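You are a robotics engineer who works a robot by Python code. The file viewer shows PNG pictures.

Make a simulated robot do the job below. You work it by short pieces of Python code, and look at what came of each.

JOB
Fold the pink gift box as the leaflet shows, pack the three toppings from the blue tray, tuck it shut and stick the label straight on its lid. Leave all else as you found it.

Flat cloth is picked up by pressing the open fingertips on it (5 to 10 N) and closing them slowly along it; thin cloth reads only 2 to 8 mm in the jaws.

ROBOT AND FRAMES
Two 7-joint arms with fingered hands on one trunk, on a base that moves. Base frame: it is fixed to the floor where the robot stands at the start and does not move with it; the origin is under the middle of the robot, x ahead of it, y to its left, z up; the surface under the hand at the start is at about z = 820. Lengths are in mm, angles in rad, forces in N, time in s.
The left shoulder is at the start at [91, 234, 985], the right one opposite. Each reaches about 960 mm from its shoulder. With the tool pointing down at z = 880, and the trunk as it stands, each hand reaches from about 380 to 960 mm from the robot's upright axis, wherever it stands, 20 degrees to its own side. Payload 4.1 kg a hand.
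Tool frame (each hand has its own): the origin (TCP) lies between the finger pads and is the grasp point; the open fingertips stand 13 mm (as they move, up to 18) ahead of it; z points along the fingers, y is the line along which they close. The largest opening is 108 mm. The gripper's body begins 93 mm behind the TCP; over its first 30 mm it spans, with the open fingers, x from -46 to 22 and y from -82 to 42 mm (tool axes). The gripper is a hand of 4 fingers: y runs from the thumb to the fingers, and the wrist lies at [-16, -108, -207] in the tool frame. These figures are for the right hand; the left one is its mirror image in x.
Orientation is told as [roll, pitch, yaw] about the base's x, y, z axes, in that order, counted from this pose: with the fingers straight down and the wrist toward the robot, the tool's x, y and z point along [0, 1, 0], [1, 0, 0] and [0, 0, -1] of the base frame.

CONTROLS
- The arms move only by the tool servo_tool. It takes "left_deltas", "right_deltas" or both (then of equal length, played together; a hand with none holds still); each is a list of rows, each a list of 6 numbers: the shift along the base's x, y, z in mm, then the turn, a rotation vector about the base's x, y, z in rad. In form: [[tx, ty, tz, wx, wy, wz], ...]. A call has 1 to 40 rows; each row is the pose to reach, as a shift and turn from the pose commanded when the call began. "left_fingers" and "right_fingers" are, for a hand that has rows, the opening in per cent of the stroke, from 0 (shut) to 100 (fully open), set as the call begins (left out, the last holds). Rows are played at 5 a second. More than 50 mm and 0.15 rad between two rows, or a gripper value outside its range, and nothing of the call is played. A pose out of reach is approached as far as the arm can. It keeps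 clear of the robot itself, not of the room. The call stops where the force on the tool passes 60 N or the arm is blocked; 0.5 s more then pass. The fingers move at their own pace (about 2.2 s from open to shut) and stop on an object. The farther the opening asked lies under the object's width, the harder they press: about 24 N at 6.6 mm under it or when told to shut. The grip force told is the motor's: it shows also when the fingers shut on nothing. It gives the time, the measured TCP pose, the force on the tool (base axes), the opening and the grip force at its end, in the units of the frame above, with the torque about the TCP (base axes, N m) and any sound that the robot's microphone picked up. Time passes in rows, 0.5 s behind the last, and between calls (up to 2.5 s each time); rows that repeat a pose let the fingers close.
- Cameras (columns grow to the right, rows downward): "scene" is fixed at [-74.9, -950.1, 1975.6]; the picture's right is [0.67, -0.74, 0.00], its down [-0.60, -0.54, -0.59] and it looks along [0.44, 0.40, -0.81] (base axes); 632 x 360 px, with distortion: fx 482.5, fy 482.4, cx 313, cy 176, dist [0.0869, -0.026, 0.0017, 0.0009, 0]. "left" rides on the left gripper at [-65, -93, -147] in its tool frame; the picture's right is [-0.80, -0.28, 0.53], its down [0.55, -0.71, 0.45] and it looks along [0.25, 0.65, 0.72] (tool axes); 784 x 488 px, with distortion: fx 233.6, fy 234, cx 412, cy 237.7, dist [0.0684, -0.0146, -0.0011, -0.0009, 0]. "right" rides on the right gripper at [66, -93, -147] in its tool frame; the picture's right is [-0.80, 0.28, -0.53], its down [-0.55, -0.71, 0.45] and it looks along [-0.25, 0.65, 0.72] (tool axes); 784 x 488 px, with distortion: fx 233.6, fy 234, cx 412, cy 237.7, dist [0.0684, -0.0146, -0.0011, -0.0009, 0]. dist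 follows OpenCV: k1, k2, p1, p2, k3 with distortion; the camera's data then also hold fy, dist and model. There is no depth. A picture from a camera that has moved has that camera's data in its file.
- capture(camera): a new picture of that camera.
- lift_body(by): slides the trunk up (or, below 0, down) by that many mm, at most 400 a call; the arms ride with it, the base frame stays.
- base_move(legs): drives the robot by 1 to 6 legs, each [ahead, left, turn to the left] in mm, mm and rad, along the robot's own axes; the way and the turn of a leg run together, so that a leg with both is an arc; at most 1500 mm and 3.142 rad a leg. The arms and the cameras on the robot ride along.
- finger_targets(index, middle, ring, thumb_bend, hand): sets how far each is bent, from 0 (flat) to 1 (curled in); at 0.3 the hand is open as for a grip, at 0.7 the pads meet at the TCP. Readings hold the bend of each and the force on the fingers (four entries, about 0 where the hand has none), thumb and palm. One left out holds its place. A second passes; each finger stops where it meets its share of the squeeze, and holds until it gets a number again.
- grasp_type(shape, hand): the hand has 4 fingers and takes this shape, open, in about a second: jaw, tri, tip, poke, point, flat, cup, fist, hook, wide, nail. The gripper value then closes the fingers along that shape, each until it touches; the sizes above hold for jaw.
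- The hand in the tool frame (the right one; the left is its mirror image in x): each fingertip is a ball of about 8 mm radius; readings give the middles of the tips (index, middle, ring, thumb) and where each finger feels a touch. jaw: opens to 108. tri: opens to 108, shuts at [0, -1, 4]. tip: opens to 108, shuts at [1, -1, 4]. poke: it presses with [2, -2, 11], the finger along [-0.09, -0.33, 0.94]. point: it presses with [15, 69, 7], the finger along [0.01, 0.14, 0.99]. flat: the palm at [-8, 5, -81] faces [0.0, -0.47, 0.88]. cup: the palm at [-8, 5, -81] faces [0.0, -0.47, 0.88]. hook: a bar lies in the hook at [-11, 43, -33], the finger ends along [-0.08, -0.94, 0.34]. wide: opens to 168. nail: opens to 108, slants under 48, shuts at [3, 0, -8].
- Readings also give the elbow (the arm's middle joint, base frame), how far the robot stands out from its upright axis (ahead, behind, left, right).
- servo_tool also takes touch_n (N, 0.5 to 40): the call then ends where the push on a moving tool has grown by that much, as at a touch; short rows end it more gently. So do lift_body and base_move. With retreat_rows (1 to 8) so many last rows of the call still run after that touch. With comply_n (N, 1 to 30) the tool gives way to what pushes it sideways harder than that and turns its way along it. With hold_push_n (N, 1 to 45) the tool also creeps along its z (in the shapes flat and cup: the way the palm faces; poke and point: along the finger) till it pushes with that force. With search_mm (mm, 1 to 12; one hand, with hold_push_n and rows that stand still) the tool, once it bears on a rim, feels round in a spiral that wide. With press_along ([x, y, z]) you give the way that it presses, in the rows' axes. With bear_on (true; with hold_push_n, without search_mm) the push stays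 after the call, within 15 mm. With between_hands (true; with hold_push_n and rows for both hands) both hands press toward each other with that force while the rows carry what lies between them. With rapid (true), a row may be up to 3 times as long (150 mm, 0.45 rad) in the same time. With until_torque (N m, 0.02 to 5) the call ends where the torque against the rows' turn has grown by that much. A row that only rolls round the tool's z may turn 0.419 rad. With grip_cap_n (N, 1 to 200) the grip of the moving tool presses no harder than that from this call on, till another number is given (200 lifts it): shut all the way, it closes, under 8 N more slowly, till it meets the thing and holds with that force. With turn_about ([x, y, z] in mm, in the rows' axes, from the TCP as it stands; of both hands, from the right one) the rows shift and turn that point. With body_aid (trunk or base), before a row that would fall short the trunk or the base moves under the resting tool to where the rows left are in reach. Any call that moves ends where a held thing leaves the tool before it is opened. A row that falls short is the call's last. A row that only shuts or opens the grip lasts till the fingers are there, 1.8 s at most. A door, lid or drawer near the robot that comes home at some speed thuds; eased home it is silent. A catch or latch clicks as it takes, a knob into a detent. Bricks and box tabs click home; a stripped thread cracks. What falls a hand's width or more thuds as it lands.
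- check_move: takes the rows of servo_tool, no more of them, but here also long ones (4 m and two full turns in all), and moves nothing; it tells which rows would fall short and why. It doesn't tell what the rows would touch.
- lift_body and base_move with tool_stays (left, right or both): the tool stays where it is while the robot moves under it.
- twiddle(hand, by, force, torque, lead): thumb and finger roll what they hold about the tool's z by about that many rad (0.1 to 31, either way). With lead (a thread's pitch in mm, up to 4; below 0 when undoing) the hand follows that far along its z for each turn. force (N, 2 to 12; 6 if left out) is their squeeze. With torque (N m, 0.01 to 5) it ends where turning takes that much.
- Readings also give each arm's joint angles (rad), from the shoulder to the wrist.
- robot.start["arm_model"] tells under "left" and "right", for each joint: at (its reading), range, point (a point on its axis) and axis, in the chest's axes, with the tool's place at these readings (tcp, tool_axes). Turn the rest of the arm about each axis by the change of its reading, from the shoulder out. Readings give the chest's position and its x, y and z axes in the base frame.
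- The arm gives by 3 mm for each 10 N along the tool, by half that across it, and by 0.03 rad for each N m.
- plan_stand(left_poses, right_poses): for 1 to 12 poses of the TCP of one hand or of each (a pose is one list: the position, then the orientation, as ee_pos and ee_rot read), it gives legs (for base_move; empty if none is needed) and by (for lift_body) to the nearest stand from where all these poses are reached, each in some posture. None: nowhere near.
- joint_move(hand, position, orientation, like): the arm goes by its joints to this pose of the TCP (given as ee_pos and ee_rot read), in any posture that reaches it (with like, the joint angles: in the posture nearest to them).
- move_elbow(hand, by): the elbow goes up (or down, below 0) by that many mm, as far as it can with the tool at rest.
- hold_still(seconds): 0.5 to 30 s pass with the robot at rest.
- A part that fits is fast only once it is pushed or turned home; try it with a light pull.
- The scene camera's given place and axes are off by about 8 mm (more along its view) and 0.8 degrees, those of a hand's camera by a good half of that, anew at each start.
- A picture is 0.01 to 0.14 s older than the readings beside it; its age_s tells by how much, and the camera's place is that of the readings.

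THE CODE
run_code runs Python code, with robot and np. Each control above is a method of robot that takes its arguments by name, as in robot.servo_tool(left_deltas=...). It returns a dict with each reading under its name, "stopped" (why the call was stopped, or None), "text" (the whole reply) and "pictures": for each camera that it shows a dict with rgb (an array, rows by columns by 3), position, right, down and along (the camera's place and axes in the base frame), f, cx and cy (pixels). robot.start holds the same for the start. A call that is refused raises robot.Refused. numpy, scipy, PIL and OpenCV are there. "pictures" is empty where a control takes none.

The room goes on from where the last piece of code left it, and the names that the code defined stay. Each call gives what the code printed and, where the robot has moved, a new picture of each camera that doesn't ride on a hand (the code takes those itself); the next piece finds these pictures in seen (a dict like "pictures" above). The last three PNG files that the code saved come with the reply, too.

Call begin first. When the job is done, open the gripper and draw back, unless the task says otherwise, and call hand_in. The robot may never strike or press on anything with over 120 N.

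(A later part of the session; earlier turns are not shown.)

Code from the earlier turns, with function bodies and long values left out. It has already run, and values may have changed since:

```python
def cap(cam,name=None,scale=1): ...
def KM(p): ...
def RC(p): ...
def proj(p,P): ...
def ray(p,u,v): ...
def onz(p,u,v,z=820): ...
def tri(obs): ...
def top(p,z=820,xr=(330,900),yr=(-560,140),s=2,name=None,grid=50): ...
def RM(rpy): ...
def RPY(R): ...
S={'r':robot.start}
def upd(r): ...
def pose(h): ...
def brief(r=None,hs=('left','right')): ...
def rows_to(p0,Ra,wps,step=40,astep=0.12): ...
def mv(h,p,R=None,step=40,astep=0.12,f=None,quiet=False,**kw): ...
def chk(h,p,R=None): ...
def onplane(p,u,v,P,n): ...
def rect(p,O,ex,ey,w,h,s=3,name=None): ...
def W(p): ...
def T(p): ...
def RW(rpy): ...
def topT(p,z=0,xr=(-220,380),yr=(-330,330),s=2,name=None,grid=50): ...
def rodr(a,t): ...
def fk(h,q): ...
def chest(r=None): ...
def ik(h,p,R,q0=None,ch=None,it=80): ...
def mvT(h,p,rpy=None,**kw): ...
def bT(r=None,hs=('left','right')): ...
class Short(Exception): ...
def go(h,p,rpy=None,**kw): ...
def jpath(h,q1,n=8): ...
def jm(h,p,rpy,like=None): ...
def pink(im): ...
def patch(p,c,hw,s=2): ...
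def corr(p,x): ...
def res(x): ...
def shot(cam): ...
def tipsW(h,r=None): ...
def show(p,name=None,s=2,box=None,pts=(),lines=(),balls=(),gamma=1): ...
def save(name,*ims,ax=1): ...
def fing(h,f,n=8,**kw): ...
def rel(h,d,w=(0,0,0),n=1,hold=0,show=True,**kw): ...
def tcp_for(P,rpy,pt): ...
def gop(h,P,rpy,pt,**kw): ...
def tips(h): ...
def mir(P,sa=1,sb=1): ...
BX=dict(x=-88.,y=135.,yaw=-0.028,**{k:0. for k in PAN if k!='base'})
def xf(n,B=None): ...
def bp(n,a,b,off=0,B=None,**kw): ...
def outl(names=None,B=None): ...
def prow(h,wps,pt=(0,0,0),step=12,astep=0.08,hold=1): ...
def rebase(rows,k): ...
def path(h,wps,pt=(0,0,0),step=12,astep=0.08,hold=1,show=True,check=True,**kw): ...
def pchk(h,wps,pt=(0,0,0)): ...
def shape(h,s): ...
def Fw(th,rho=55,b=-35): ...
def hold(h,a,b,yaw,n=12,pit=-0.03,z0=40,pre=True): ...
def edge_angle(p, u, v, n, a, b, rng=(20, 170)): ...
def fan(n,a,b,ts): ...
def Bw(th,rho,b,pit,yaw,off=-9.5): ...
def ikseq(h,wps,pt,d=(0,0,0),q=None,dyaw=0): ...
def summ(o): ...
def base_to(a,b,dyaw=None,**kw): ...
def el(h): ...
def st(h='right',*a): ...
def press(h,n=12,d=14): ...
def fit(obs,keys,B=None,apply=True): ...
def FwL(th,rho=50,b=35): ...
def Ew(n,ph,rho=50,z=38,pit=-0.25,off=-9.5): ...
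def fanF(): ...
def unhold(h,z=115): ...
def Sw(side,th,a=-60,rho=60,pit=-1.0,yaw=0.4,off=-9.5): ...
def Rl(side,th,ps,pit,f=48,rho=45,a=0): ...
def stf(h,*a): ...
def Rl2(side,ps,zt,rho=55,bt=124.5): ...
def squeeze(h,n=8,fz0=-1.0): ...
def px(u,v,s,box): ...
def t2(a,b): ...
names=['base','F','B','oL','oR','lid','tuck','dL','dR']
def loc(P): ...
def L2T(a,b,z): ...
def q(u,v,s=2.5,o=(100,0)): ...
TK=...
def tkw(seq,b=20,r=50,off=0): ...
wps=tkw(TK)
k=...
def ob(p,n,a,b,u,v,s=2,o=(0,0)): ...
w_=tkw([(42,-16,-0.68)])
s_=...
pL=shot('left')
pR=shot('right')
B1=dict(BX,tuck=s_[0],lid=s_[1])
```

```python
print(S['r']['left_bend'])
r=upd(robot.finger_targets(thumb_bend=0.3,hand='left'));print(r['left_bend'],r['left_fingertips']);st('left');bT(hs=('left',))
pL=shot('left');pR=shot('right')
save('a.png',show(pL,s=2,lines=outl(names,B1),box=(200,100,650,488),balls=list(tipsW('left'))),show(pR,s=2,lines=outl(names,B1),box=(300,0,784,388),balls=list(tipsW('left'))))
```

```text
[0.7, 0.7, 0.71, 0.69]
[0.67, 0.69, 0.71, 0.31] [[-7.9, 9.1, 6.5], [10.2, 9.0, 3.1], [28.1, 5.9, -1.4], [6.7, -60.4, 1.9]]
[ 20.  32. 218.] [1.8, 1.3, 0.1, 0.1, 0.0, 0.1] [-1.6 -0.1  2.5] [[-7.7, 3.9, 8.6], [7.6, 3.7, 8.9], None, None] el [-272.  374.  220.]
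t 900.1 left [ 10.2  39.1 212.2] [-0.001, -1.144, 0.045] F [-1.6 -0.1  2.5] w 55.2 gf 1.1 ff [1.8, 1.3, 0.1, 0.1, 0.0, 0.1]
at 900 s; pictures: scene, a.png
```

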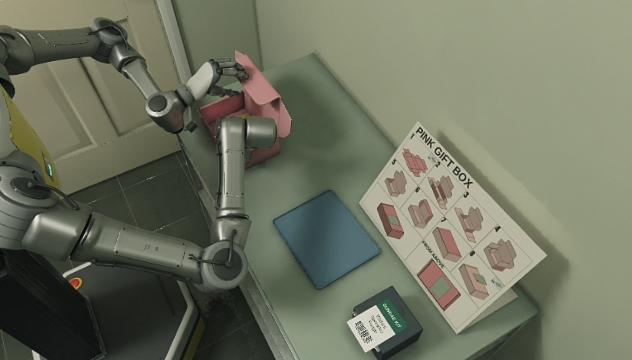

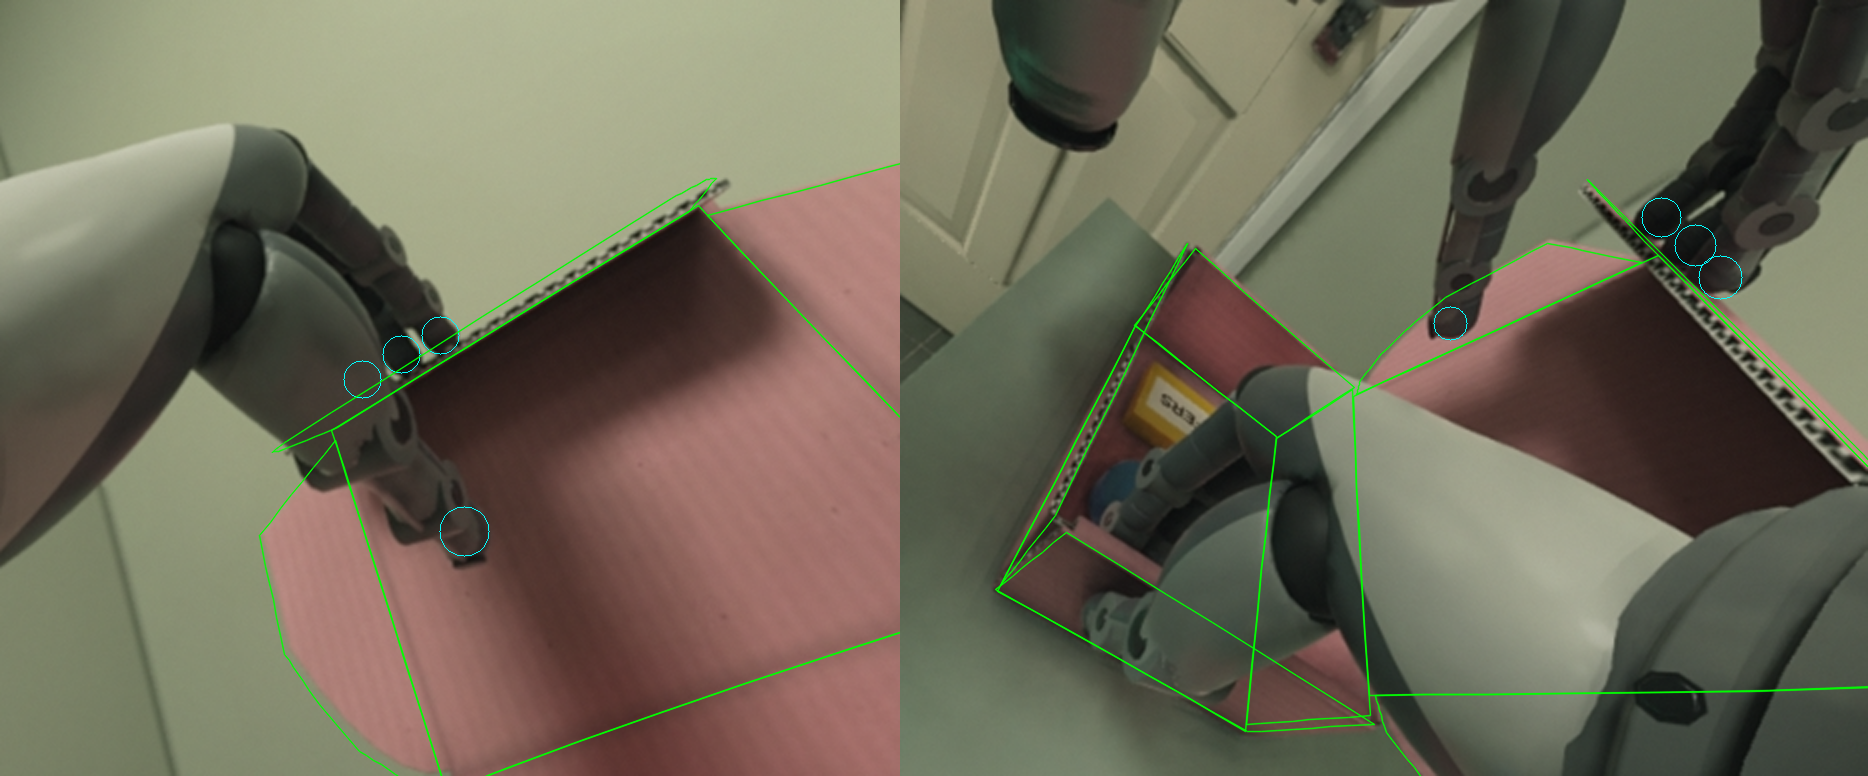

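```python
PT=(0,9,5)
for s_ in [(115,-10,-1.22),(127,-10,-1.3),(138,-10,-1.35)]:
    path('left',tkw([s_],r=46,off=-9.5),pt=PT,step=3,astep=0.04,hold=1,show=False);st('left',s_)
    if np.linalg.norm(S['r']['left_contact_force'])>12: break
bT()
pL=shot('left');pR=shot('right');B1=dict(BX,tuck=s_[0],lid=s_[1])
save('a.png',show(pL,s=2,lines=outl(names,B1),box=(200,100,650,488),balls=list(tipsW('left'))),show(pR,s=2,lines=outl(names,B1),box=(300,0,784,388)))
```

```text
(115, -10, -1.22) [ 19.  32. 211.] [2.1, 1.9, 0.2, 0.0, 0.0, 0.0] [-0.7 -1.   4.9] [[-9.0, 5.2, 10.4], [6.5, 5.7, 11.9], None, None] el [-282.  374.  214.]
(127, -10, -1.3) [ 23.  32. 204.] [1.8, 3.2, 0.1, 0.0, 0.0, 0.0] [-1.  -0.2  5.2] [[-9.9, 5.6, 11.1], [5.5, 7.8, 12.5], None, None] el [-280.  364.  206.]
(138, -10, -1.35) [ 22.  33. 195.] [1.4, 4.5, 0.0, 0.1, 0.1, 0.0] [-1.2  0.8  6.3] [[-9.2, 7.4, 12.3], [5.9, 9.5, 13.9], None, None] el [-284.  364.  200.]
t 904.4 left [ 13.5  40.6 185.6] [0.011, -1.354, 0.028] F [-1.2  0.8  6.3] w 57.9 gf 2.8 ff [1.4, 4.5, 0.0, 0.1, 0.1, 0.0] 
t 904.4 right [-70.9 -93.9  50.6] [-0.001, 0.001, 1.608] F [1.3 0.1 8.4] w 7.0 gf 18.1 ff [8.9, 3.5, 1.8, 0.0, 14.4, 0.1]
at 904 s; pictures: scene, a.png
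```

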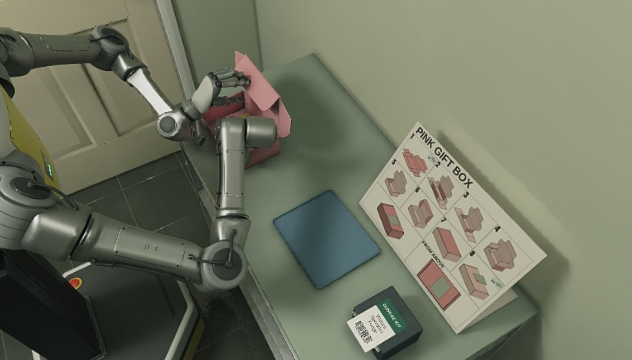

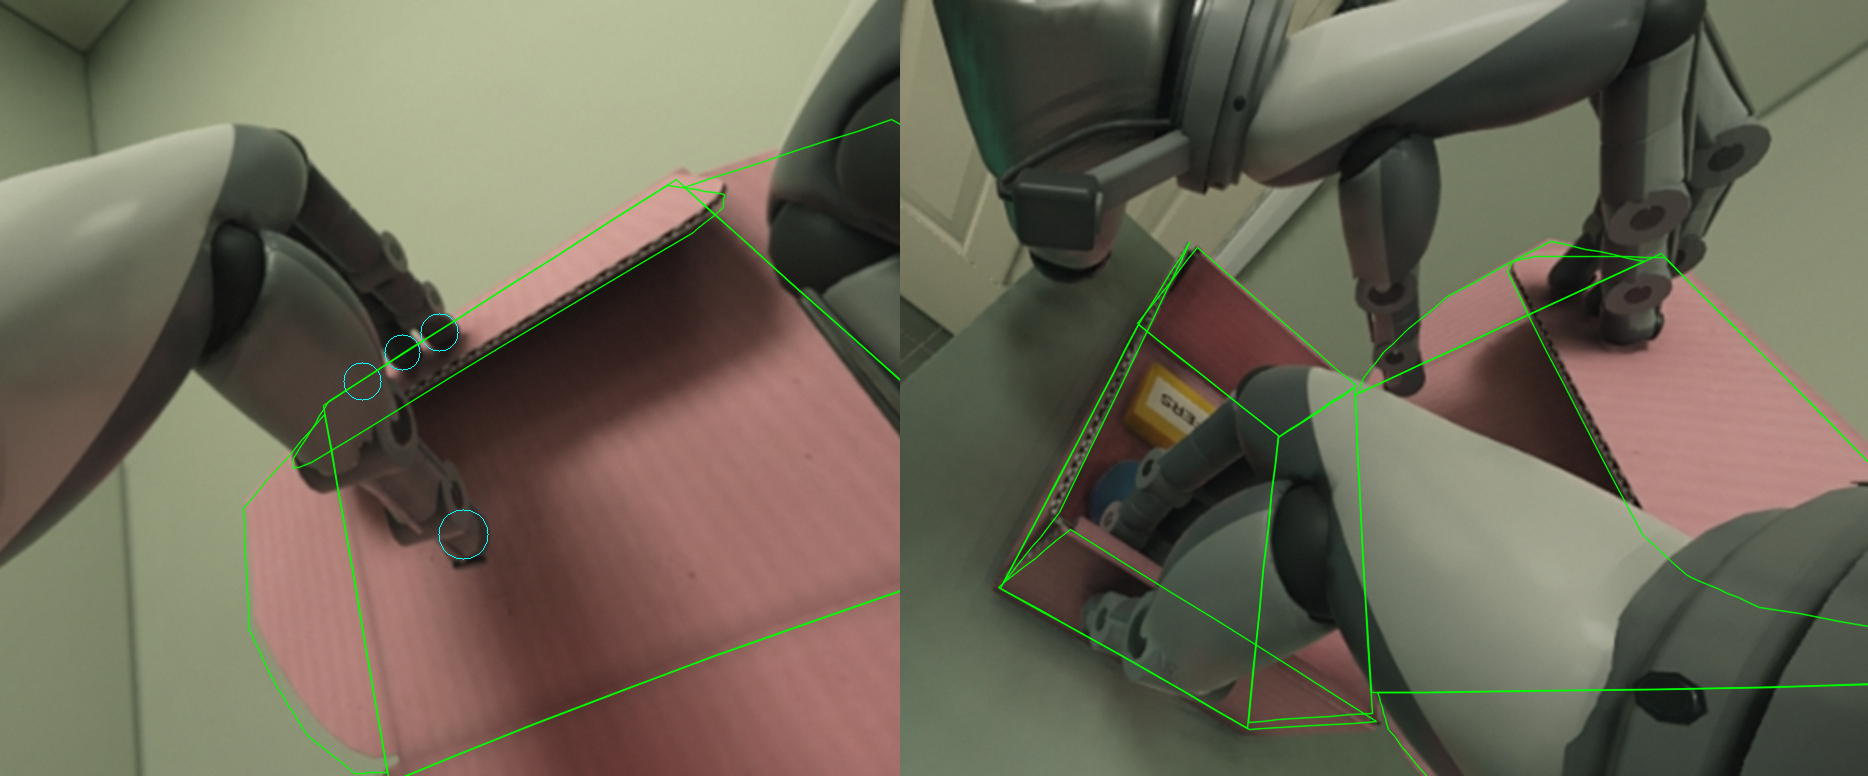

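```python
path('left',tkw([(140,-10,-1.35)],r=46,off=-9.5),pt=PT,step=2,hold=1,show=False);st('left')
path('left',tkw([(120,-9,-1.25),(100,-7,-1.15),(80,-6,-1.05)],r=46,off=-9.5),pt=PT,step=4,astep=0.05,hold=1,show=False);st('left')
P=T(pose('left')[0])
path('left',[(P+[-60,0,12],None)],step=12,hold=0,show=False)
path('left',[([-110,200,210],[0,-0.4,-0.7])],step=25,astep=0.1,hold=3)
pL=shot('left');pR=shot('right');B1=dict(BX,tuck=92,lid=-6)
save('a.png',show(pL,s=2,lines=outl(names,B1),box=(200,0,650,388)),show(pR,s=2,lines=outl(names,B1),box=(300,0,784,388)))
```

```text
[ 26.  31. 191.] [1.0, 3.6, 0.0, 0.0, 0.1, 0.0] [-0.9  0.6  4.7] [[-9.1, 7.1, 11.7], [7.5, 7.8, 13.3], None, None] el [-281.  362.  195.]
[ 15.  33. 236.] [0.1, 0.0, 0.0, 0.1, 0.0, 0.1] [-1.3 -0.1 -1. ] None el [-271.  382.  229.]
t 913.8 left [-109.6  200.3  210.7] [-0.0, -0.407, -0.697] F [-0.2 -0.2  0.4] w 56.6 gf 0.0 ff [0.0, 0.0, 0.0, 0.0, 0.0, 0.0]
at 914 s; pictures: scene, a.png
```

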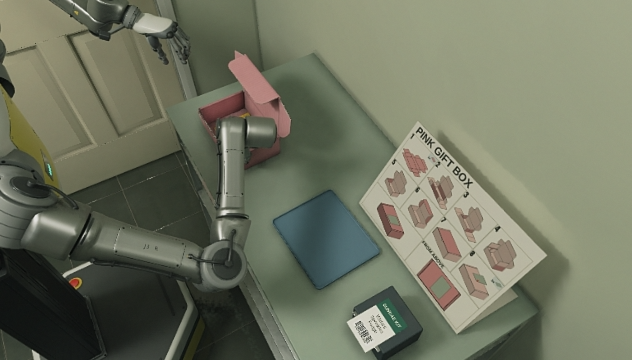

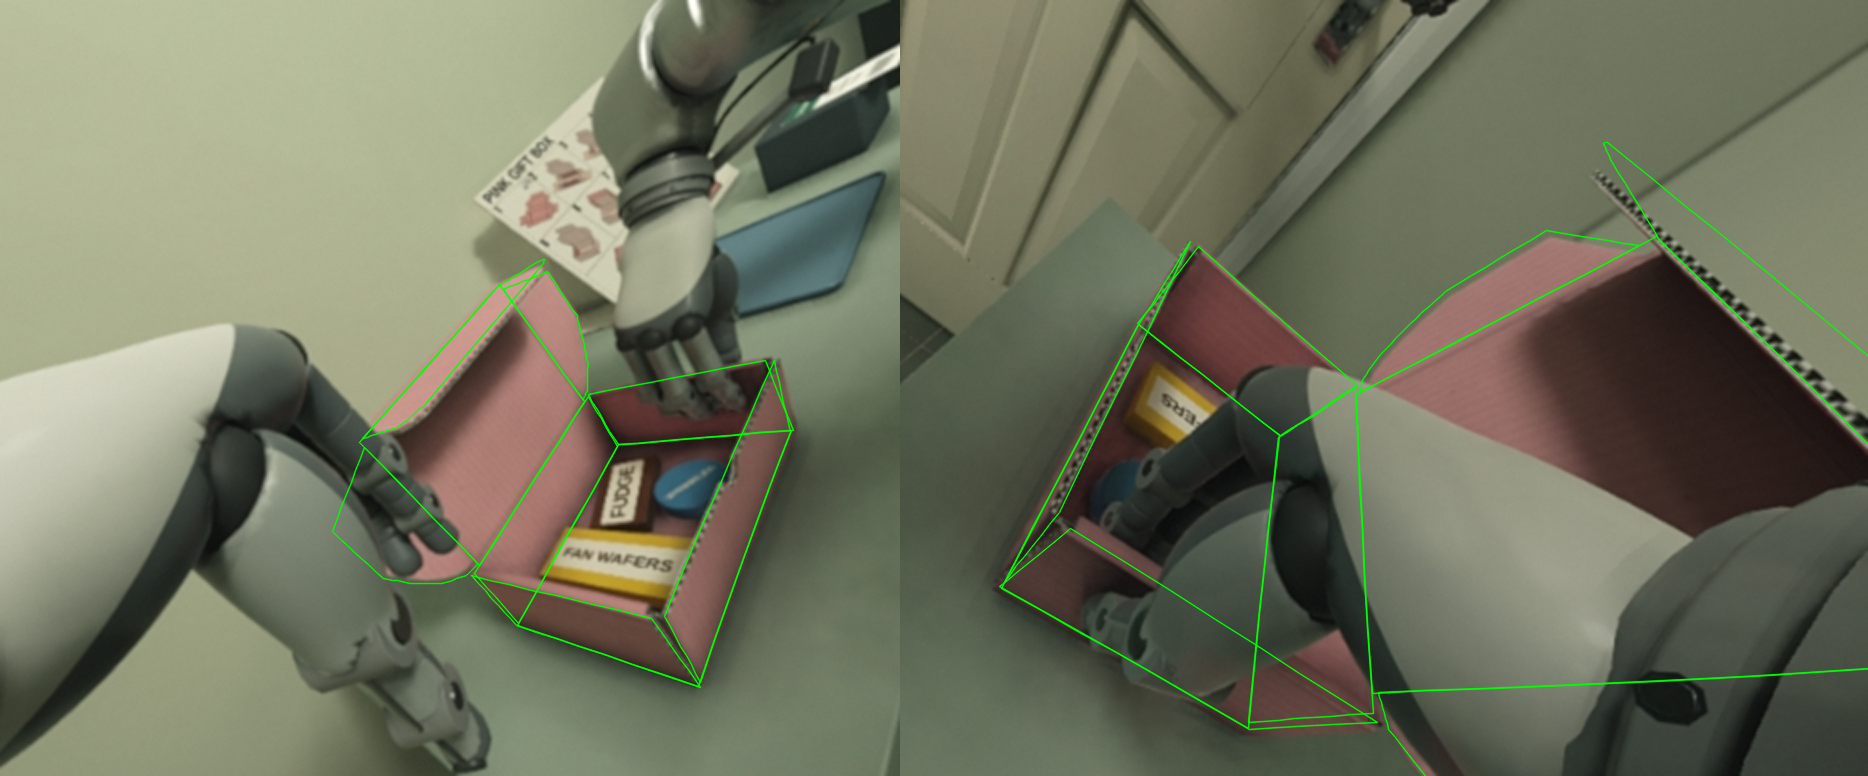

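```python
fit([ob(pR,'lid',288.5,104,760,247,2,(300,0)),ob(pR,'dL',261,166,648,238,2,(300,0)),ob(pR,'tuck',352,88,697,176,2,(300,0)),ob(pL,'tuck',354,-82,530,292,2,(200,0)),ob(pL,'tuck',354,82,425,415,2,(200,0))],['lid','tuck'],B=dict(BX,tuck=95))
DF=[(0,-1.75),(30,-1.75),(60,-1.6),(90,-1.35),(115,-1.1),(137,-0.9)]
def dfw(side,seq,a=205,r=46,off=-9.5,pit=-0.45,lid=None):
    sg=1 if side=='L' else -1;n='d'+side;out=[]
    for s in seq:
        kw={n:s[0]}
        l=s[2] if len(s)>2 else lid
        if l is not None: kw['lid']=l
        out.append((bp(n,a,sg*(104+r),off,**kw),[0,pit,sg*s[1]+BX['yaw']]))
    return out
PL_=(-15,67,1)
w=dfw('L',DF);print(np.round([x[0] for x in w]))
pre=[([-20,250,150],[0,-0.45,-1.3]),([50,235,135],w[0][1]),(w[0][0]+[12,50,0],w[0][1]),(w[0][0]+[12,0,0],w[0][1])]
o=ikseq('left',pre+w,PL_);print(summ(o))
for x in o: print(round(x[0],3),x[1].round(),x[2].round(),x[3].round(2))
pchk('left',pre+w,PL_)
```

```text
{'lid': -10.056, 'tuck': 101.921} res [ 1.6  2.9  1.7  1.4 -2.1  0.1  3.6 -6.9 -1.4  0.5]
[[ 54. 172. 130.]
 [ 30. 169. 134.]
 [ 11. 155. 138.]
 [  1. 133. 140.]
 [  2. 113. 140.]
 [ 10.  97. 138.]]
err 0.111 elbow [-372.  332.  315.][-203.  529.  405.] q4 0.11..1.97 q6 -0.09
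0.0 [-372.  529.  376.] [-56. 498. 261.] [ 0.94  1.33 -1.44  1.31 -0.13  0.99  1.2 ]
0.076 [-217.  367.  343.] [ 97. 465. 251.] [ 1.18  0.65 -2.55  0.11  0.71  1.88  0.94]
0.111 [-212.  357.  341.] [104. 448. 248.] [ 1.19  0.63 -2.55  0.11  0.71  1.86  0.94]
0.051 [-203.  336.  338.] [118. 407. 245.] [ 1.2   0.57 -2.55  0.11  0.73  1.8   0.99]
0.006 [-207.  332.  315.] [117. 413. 242.] [ 1.27  0.62 -2.55  0.29  0.69  1.73  0.93]
0.0 [-226.  386.  351.] [ 95. 411. 245.] [ 1.26  0.83 -1.97  0.64  0.12  1.52  0.99]
0.0 [-266.  447.  389.] [ 39. 404. 249.] [ 1.27  1.04 -1.89  1.1   0.09  1.15  1.03]
0.0 [-314.  492.  405.] [-33. 381. 251.] [ 1.21  1.22 -1.8   1.5   0.13  0.71  1.06]
0.0 [-349.  517.  392.] [-92. 345. 251.] [ 1.07  1.3  -1.62  1.8   0.23  0.27  1.03]
0.0 [-370.  524.  346.] [-129.  305.  249.] [ 0.84  1.27 -1.33  1.97  0.27 -0.09  1.  ]
left hand would fall short: row 8, 9, 10, 11 (row 8: the arm is stretched; short by 17.0 mm and 0.07 rad; another posture of the arm reaches the last pose; with body_aid the robot looks for a place from which the rows are in reach)
left fingertips at the last pose, as now bent (base frame): [[556.0, -19.0, 929.0], [572.0, -10.0, 931.0], [586.0, 0.0, 935.0], [545.0, 47.0, 902.0]]
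at 914 s; pictures: scene
```

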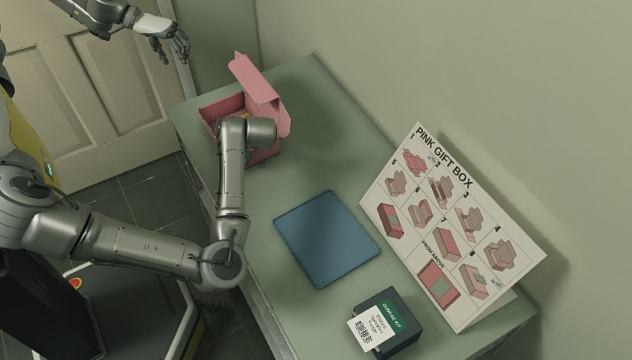

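```python
w=dfw('L',[(0,-1.55),(30,-1.6)],pit=-0.27)+dfw('L',[(60,-1.55),(90,-1.35)],pit=-0.35)+dfw('L',[(115,-1.1),(137,-0.9)])
pre=[([-30,240,160],[0,-0.3,-1.2]),([40,225,140],w[0][1]),(w[0][0]+[14,45,0],w[0][1]),(w[0][0]+[14,0,0],w[0][1])]
o=ikseq('left',pre+w,PL_);print(summ(o))
pchk('left',pre+w,PL_)
shape('left','point');print(S['r']['left_fingertips'])
path('left',pre[:3],pt=PL_,step=20,astep=0.1,hold=1)
path('left',pre[3:],pt=PL_,step=8,hold=2);st('left')
pL=shot('left');pR=shot('right')
save('a.png',show(pL,s=2,lines=outl(names),box=(150,0,650,388),balls=list(tipsW('left'))),show(pR,s=2,lines=outl(names),box=(300,0,784,388),balls=list(tipsW('left'))))
```

```text
err 0.001 elbow [-382.  411.  350.][-237.  533.  450.] q4 0.68..1.93 q6 -0.05
every row is in reach
left fingertips at the last pose, as now bent (base frame): [[556.0, -19.0, 929.0], [572.0, -10.0, 931.0], [586.0, 0.0, 935.0], [545.0, 47.0, 902.0]]
[[-14.4, 67.4, -0.2], [11.6, -8.1, -58.7], [26.7, -9.8, -67.8], [-10.6, 34.3, -29.7]]
t 919.5 left [ 79.9 282.4 113.6] [-0.002, -0.267, -1.511] F [-0.2  0.2 -0.8] w 104.0 gf 0.2 ff [0.0, 0.0, 0.0, 0.0, 0.1, 0.0] 
t 921.6 left [ 78.8 237.4 112.7] [-0.002, -0.267, -1.511] F [0.9 0.4 0.5] w 104.0 gf 0.1 ff [0.1, 0.0, 0.0, 0.0, 0.0, 0.0] 
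[ 68. 172. 131.] [0.1, 0.0, 0.0, 0.0, 0.0, 0.0] [0.9 0.4 0.5] None el [-241.  415.  381.]
at 922 s; pictures: scene, a.png
```

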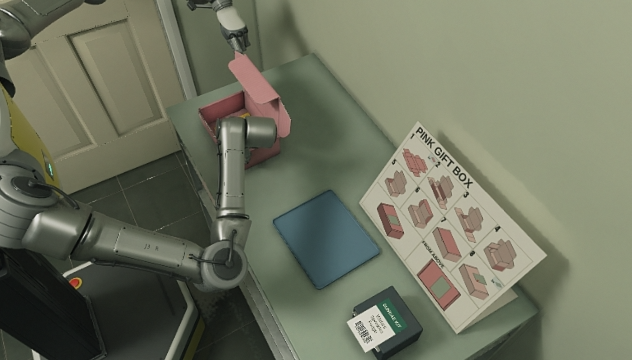

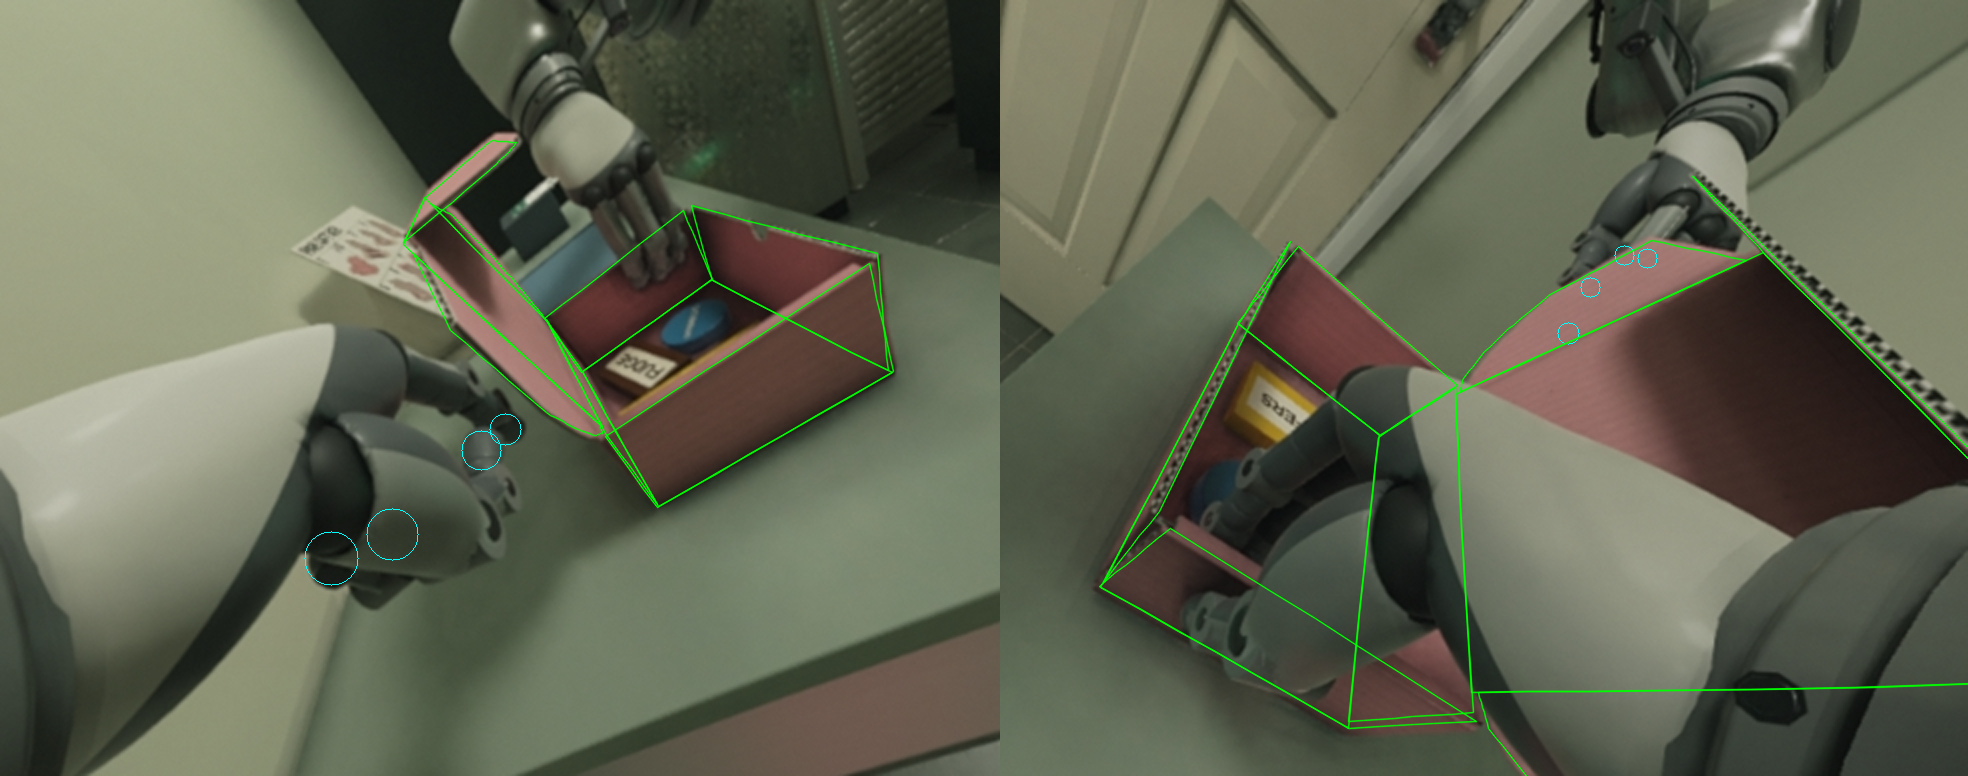

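```python
for s_,pit in [((0,-1.55,-8),-0.27),((15,-1.6,-2),-0.27),((35,-1.6,2),-0.3),((60,-1.55,3),-0.38),((90,-1.35,0),-0.45)]:
    path('left',dfw('L',[s_],a=202,r=44,pit=pit),pt=PL_,step=4,astep=0.05,hold=0,show=False);st('left',s_)
    if np.linalg.norm(S['r']['left_contact_force'])>10: break
pL=shot('left');pR=shot('right');B1=dict(BX,dL=s_[0],lid=s_[2])
save('a.png',show(pL,s=2,lines=outl(names,B1),box=(150,0,650,388),balls=list(tipsW('left'))[:1]),show(pR,s=2,lines=outl(names,B1),box=(300,0,784,388),balls=list(tipsW('left'))[:1]))
```

```text
(0, -1.55, -8) [ 51. 169. 129.] [0.7, 0.1, 0.0, 0.0, 0.0, 0.0] [-0.1 -0.   0.5] [[-22.0, 61.4, -31.2], None, None, None] el [-256.  436.  392.]
(15, -1.6, -2) [ 32. 172. 128.] [1.6, 0.0, 0.1, 0.0, 0.0, 0.1] [1.7 0.8 0.3] [[-19.9, 68.4, 1.0], None, None, None] el [-256.  434.  396.]
(35, -1.6, 2) [ 17. 164. 131.] [1.9, 0.0, 0.0, 0.1, 0.1, 0.0] [ 1.5  0.8 -0.4] [[-20.6, 72.1, 4.3], None, None, None] el [-272.  450.  398.]
(60, -1.55, 3) [ -3. 154. 129.] [2.5, 0.1, 0.0, 0.1, 0.1, 0.0] [3.  0.9 0.3] [[-20.5, 72.4, 6.0], None, None, None] el [-293.  475.  388.]
(90, -1.35, 0) [ -8. 138. 131.] [11.0, 0.0, 0.0, 0.0, 0.1, 0.0] [1.9 7.3 2.5] [[-17.7, 65.9, 5.6], None, None, None] el [-330.  503.  380.]
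at 930 s; pictures: scene, a.png
```

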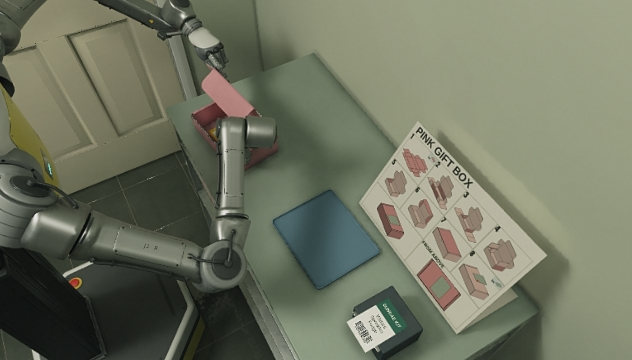

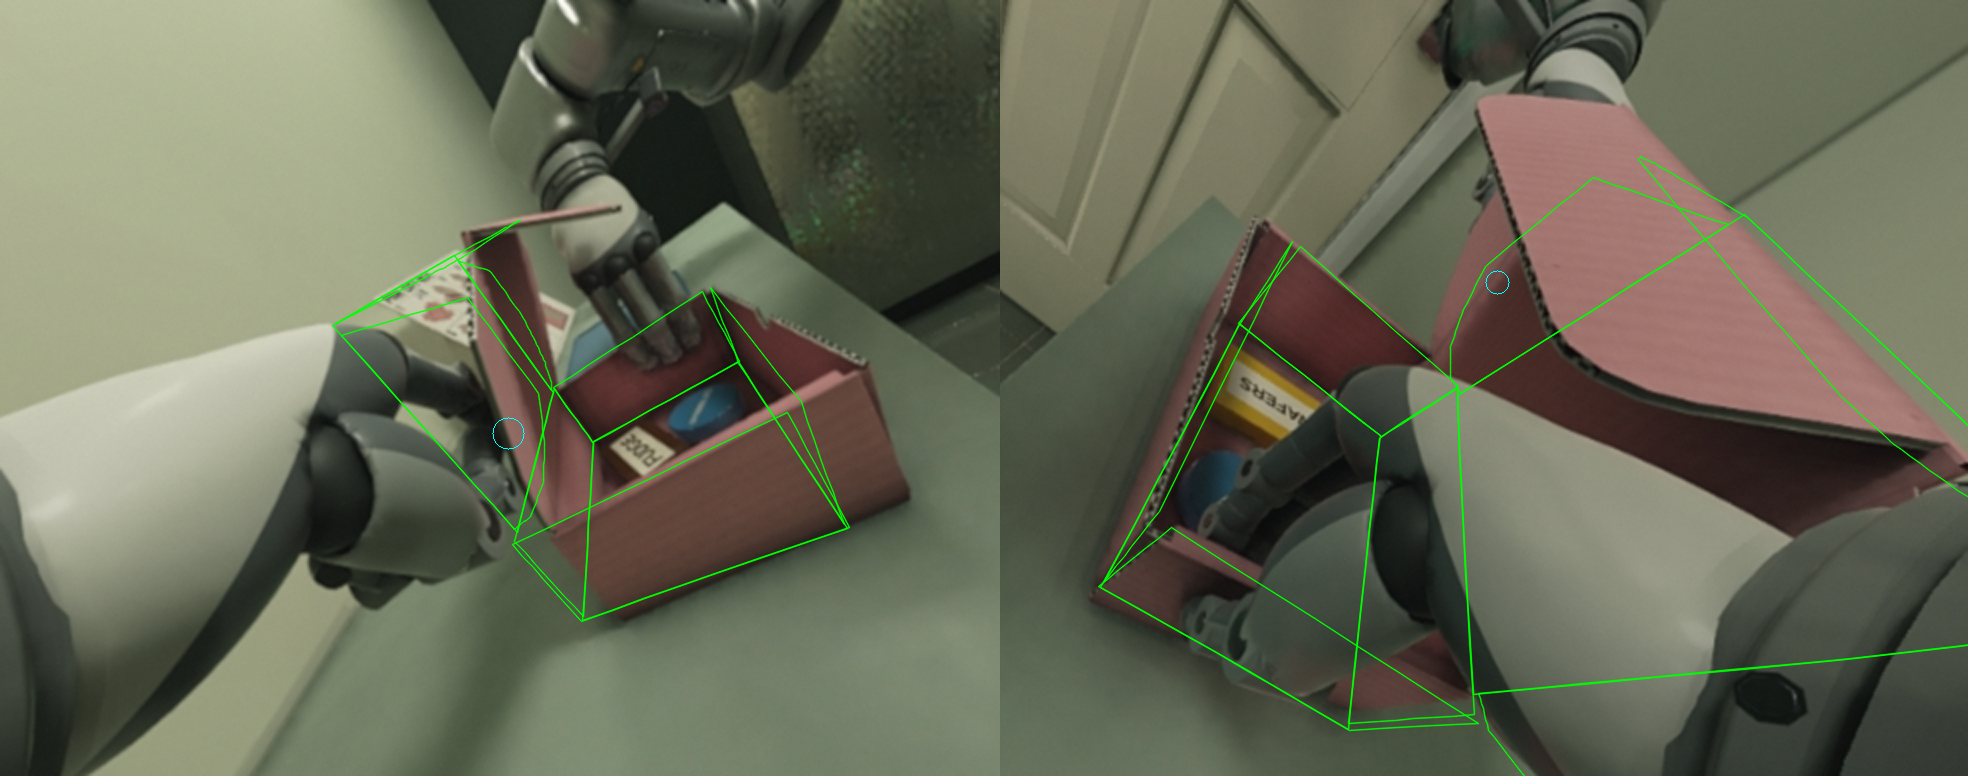

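```python
rel('left',[12,30,0],n=8,hold=1);st('left')
rel('left',[25,45,0],n=5,hold=1)
path('left',[([-60,300,190],[0,-0.3,-1.1])],pt=PL_,step=20,hold=3);st('right')
pL=shot('left');pR=shot('right')
save('a.png',show(pL,s=2.5,lines=outl(names),box=(300,50,650,388)),show(pR,s=2.5,lines=outl(names),box=(330,50,784,388)))
```

```text
t 931.8 left [  2.7 222.6 101.5] [0.002, -0.451, -1.312] F [ 0.4 -0.2 -0.4] w 103.5 gf 0.0 ff [0.0, 0.1, 0.1, 0.0, 0.0, 0.0] 
[  3. 161. 131.] [0.0, 0.1, 0.1, 0.0, 0.0, 0.0] [ 0.4 -0.2 -0.4] None el [-330.  500.  381.]
t 933.5 left [ 29.1 267.4 102.7] [0.002, -0.451, -1.312] F [-0.2 -0.1 -0.6] w 103.5 gf 0.1 ff [0.1, 0.0, 0.0, 0.1, 0.0, 0.1] 
t 936.2 left [-77.4 363.1 170.7] [0.002, -0.296, -1.1] F [-0.5 -0.1  0.6] w 103.5 gf 0.1 ff [0.0, 0.1, 0.0, 0.0, 0.1, 0.1] 
[-80. -90.  46.] [4.5, 5.1, 3.5, 0.1, 15.5, 0.0] [ 0.  -2.3  7.8] [[8.1, 1.2, 3.8], [-9.0, 3.6, 4.6], [-27.7, 4.8, -0.2], [1.0, -7.4, 2.6]] el [-282. -452.  193.]
at 936 s; pictures: scene
```

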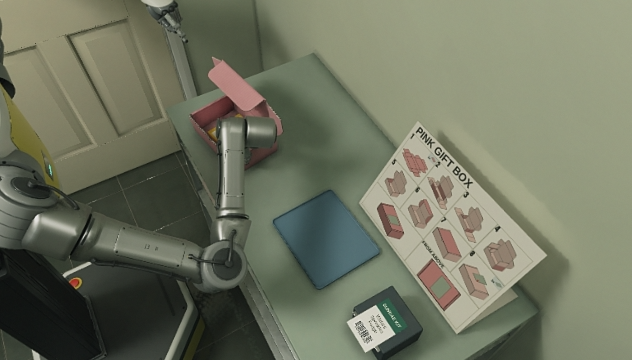

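```python
show(pL,'a.png',s=3,lines=outl(names),box=(300,50,650,388));show(pR,'b.png',s=3,lines=outl(names),box=(300,0,784,388));
```

```text
at 936 s; pictures: a.png, b.png
```

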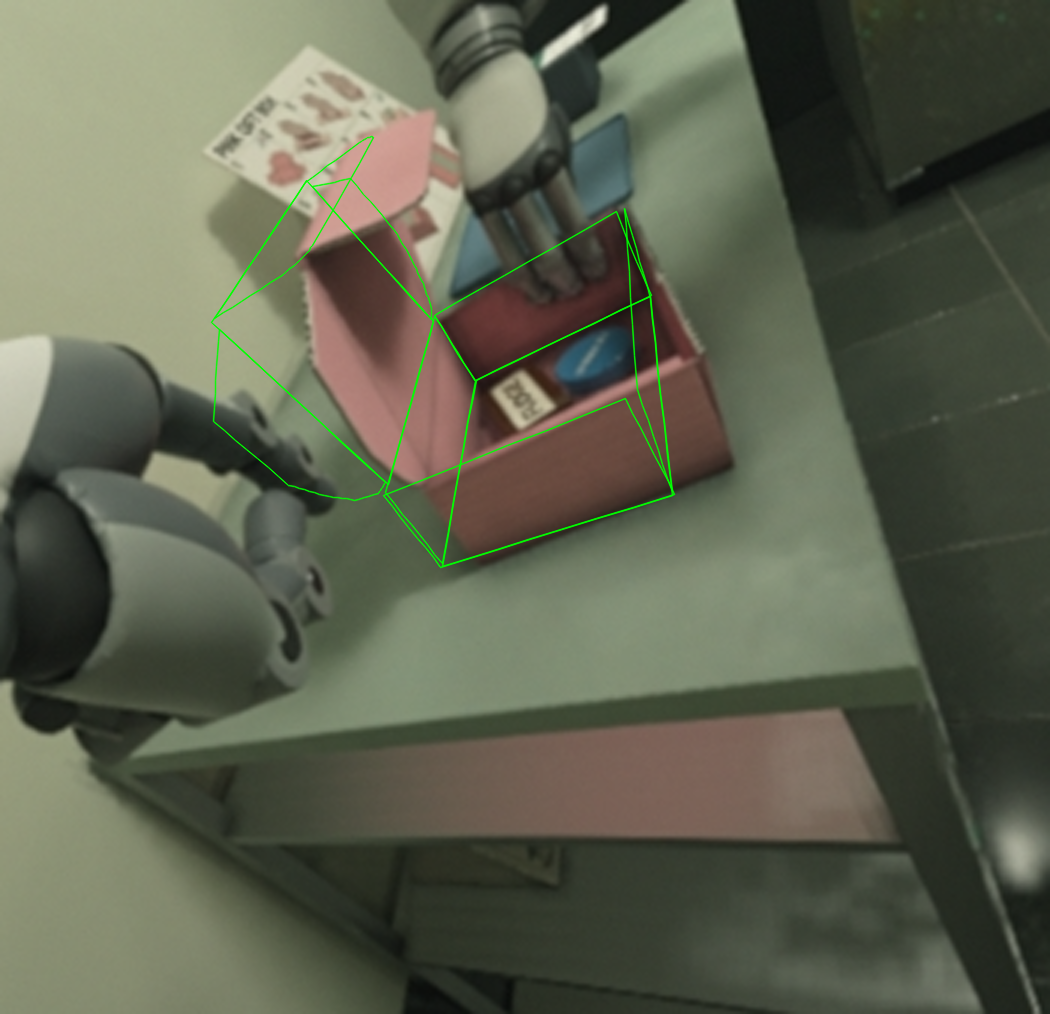

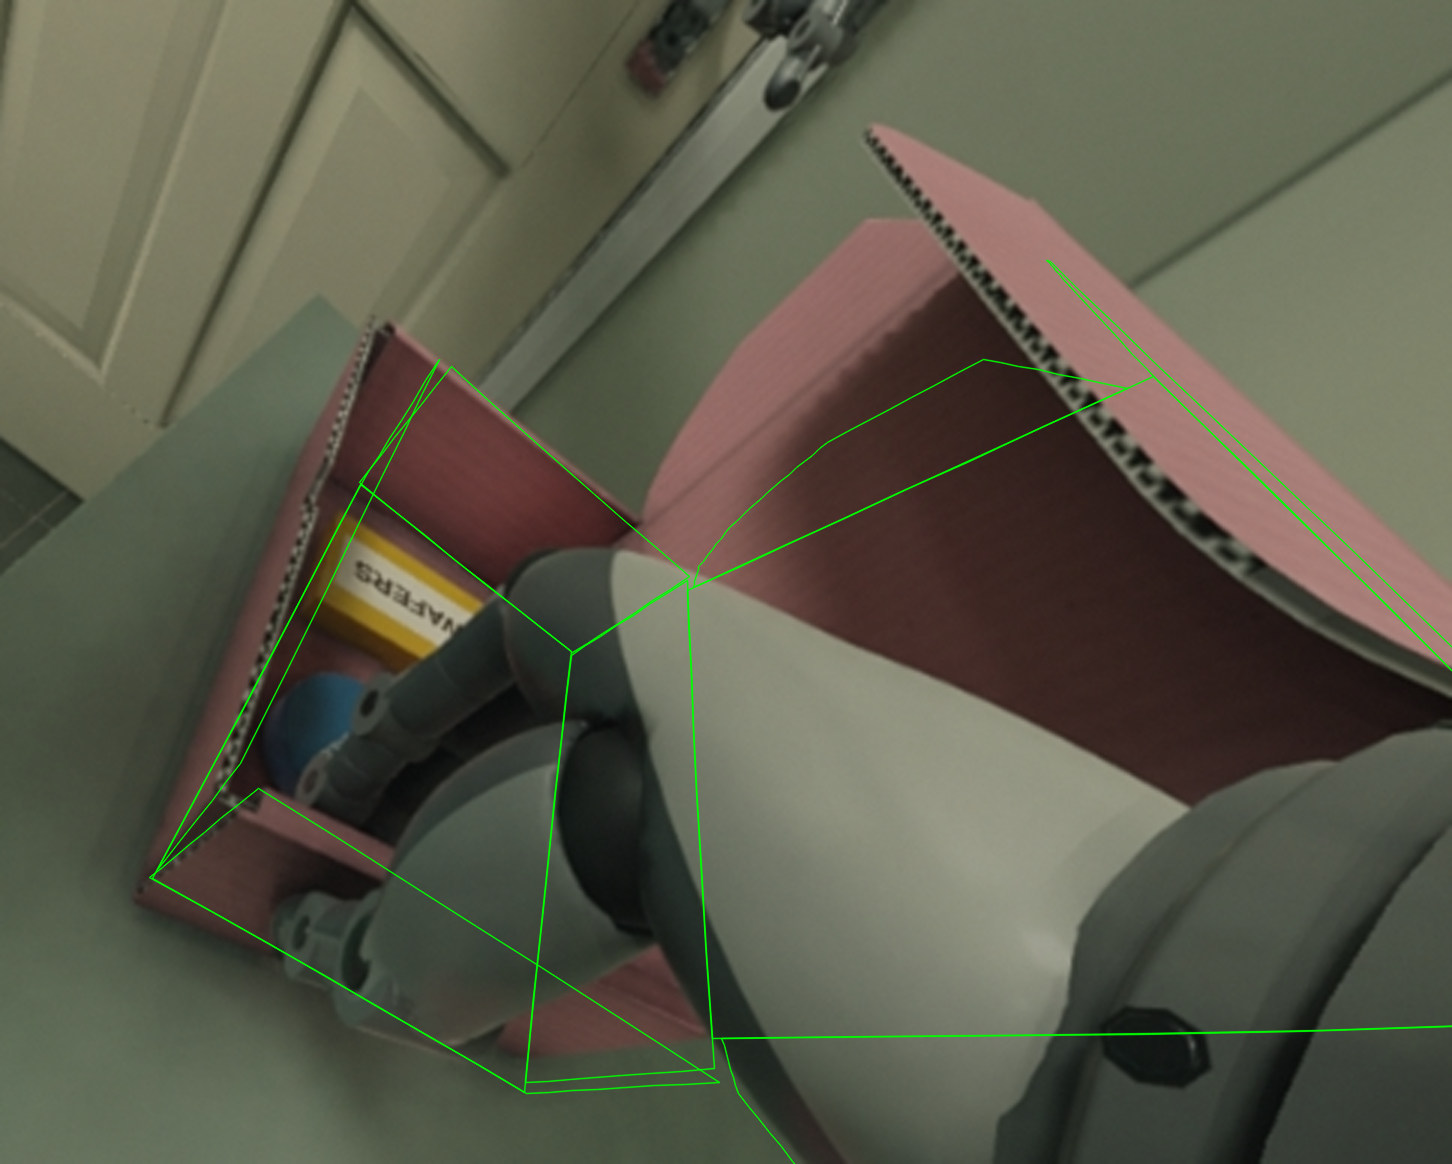

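```python
oL_=lambda n,a,b,u,v: ob(pL,n,a,b,u,v,3,(300,50))
oR_=lambda n,a,b,u,v: ob(pR,n,a,b,u,v,3,(300,0))
fit([oL_('base',-74,115,733,466),oL_('base',74,115,480,560),oL_('oL',75,186,428,487),oL_('oL',-75,186,695,360),oL_('oR',75,-186,435,316),oL_('lid',288.5,104,300,252),oL_('dL',261,166,312,362),oL_('tuck',352,-88,433,113),
 oR_('oL',-75,186,388,323),oR_('F',-145.5,112,374,320),oR_('base',-74,-115,137,900),oR_('oL',75,186,642,522),oR_('dL',261,166,868,220),oR_('lid',288.5,104,1030,202),oR_('tuck',352,88,869,128),oR_('F',-145.5,-112,222,795)],['x','y','yaw','lid','dL','tuck','F'])
save('a.png',show(pL,s=2.5,lines=outl(names),box=(300,50,650,388)),show(pR,s=2.5,lines=outl(names),box=(330,50,784,388))[:,:1100])
```

```text
{'x': -50.958, 'y': 17.733, 'yaw': 0.174, 'lid': 5.101, 'dL': 2.572, 'tuck': 97.327, 'F': 85.282} res [ 0.2 -1.4  1.1  0.8 -1.2  0.  -1.4 -0.9 -0.4  1.2 -0.6  2.7  0.9  0.9 -0.2 -1.2 -0.7  0.   0.4 -0.6 -0.9  0.5 -0.5  0.4  0.3  0.2 -1.5  2.1 -1.1 -0.4  0.1
 -0.3]
at 936 s; pictures: a.png
```

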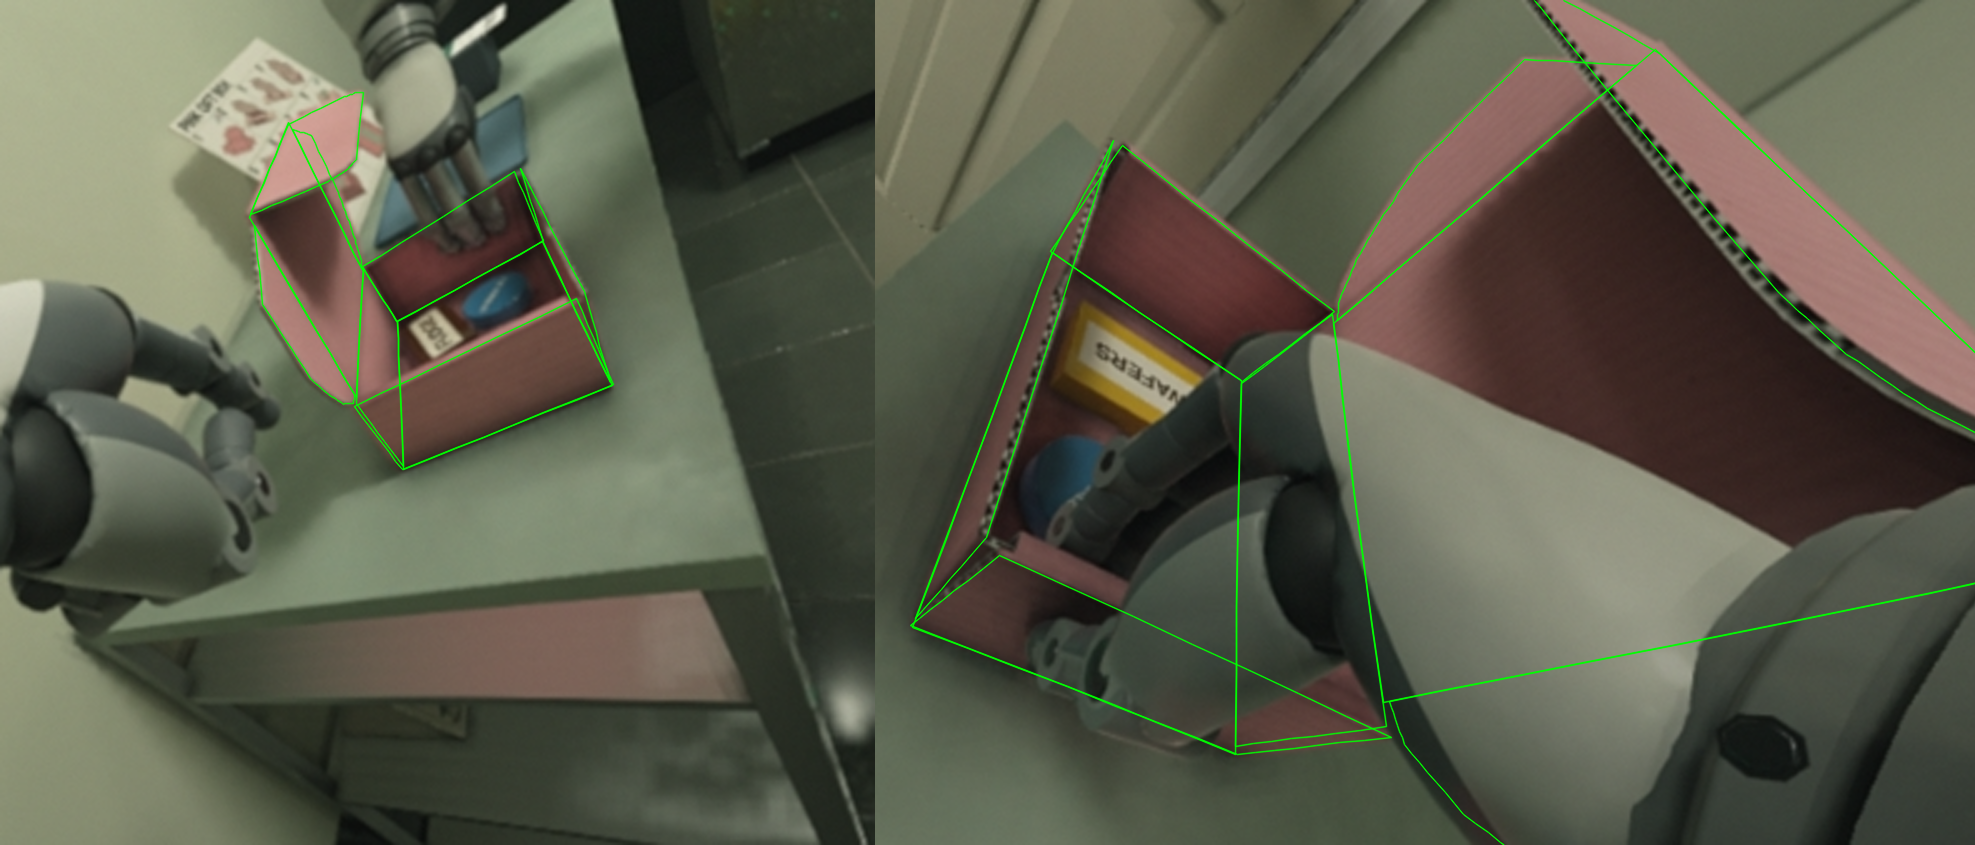

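```python
P=T(pose('right')[0])
path('right',[(P+[0,0,2.5],None)],step=1,hold=3,check=False);st('right')
path('right',[(P+[8,0,2.5],[0,0,1.52])],step=1.5,astep=0.015,hold=3,check=False);st('right')
fing('right',25,5)
P=T(pose('right')[0])
path('right',[(P+[0,0,55],None)],step=10,hold=0,show=False)
path('right',[([-120,-150,170],[0,0.05,0.7])],step=25,astep=0.12,hold=3)
pL=shot('left');pR=shot('right')
show(pL,'a.png',s=3,lines=outl(names),box=(300,50,650,388));show(pR,'b.png',s=3,lines=outl(names),box=(200,0,650,388));
```

```text
t 937.9 right [-70.2 -96.   49.2] [0.0, 0.002, 1.612] F [ 0.4 -1.9  4.5] w 7.2 gf 18.2 ff [4.5, 5.0, 3.2, 0.0, 14.2, 0.0] 
[-79. -90.  46.] [4.5, 5.0, 3.2, 0.0, 14.2, 0.0] [ 0.4 -1.9  4.5] [[7.8, 0.7, 3.5], [-9.6, 3.0, 4.4], [-27.8, 5.4, -0.7], [0.7, -8.5, 2.2]] el [-281. -454.  191.]
t 940.4 right [-62.4 -97.3  50. ] [0.008, 0.002, 1.519] F [0.8 0.6 0.3] w 7.2 gf 18.0 ff [5.7, 5.8, 2.1, 0.0, 13.3, 0.0] 
[-72. -90.  47.] [5.7, 5.8, 2.1, 0.0, 13.3, 0.0] [0.8 0.6 0.3] [[8.2, 1.4, 3.7], [-10.8, 4.2, 3.4], [-27.2, 5.4, -1.2], [0.8, -6.5, 1.9]] el [-283. -456.  192.]
t 946.3 right [-119.2 -148.7  169. ] [-0.006, 0.047, 0.698] F [ 0.3  0.5 -0.6] w 26.1 gf 0.1 ff [0.0, 0.0, 0.0, 0.1, 0.1, 0.0]
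at 946 s; pictures: scene, a.png, b.png
```

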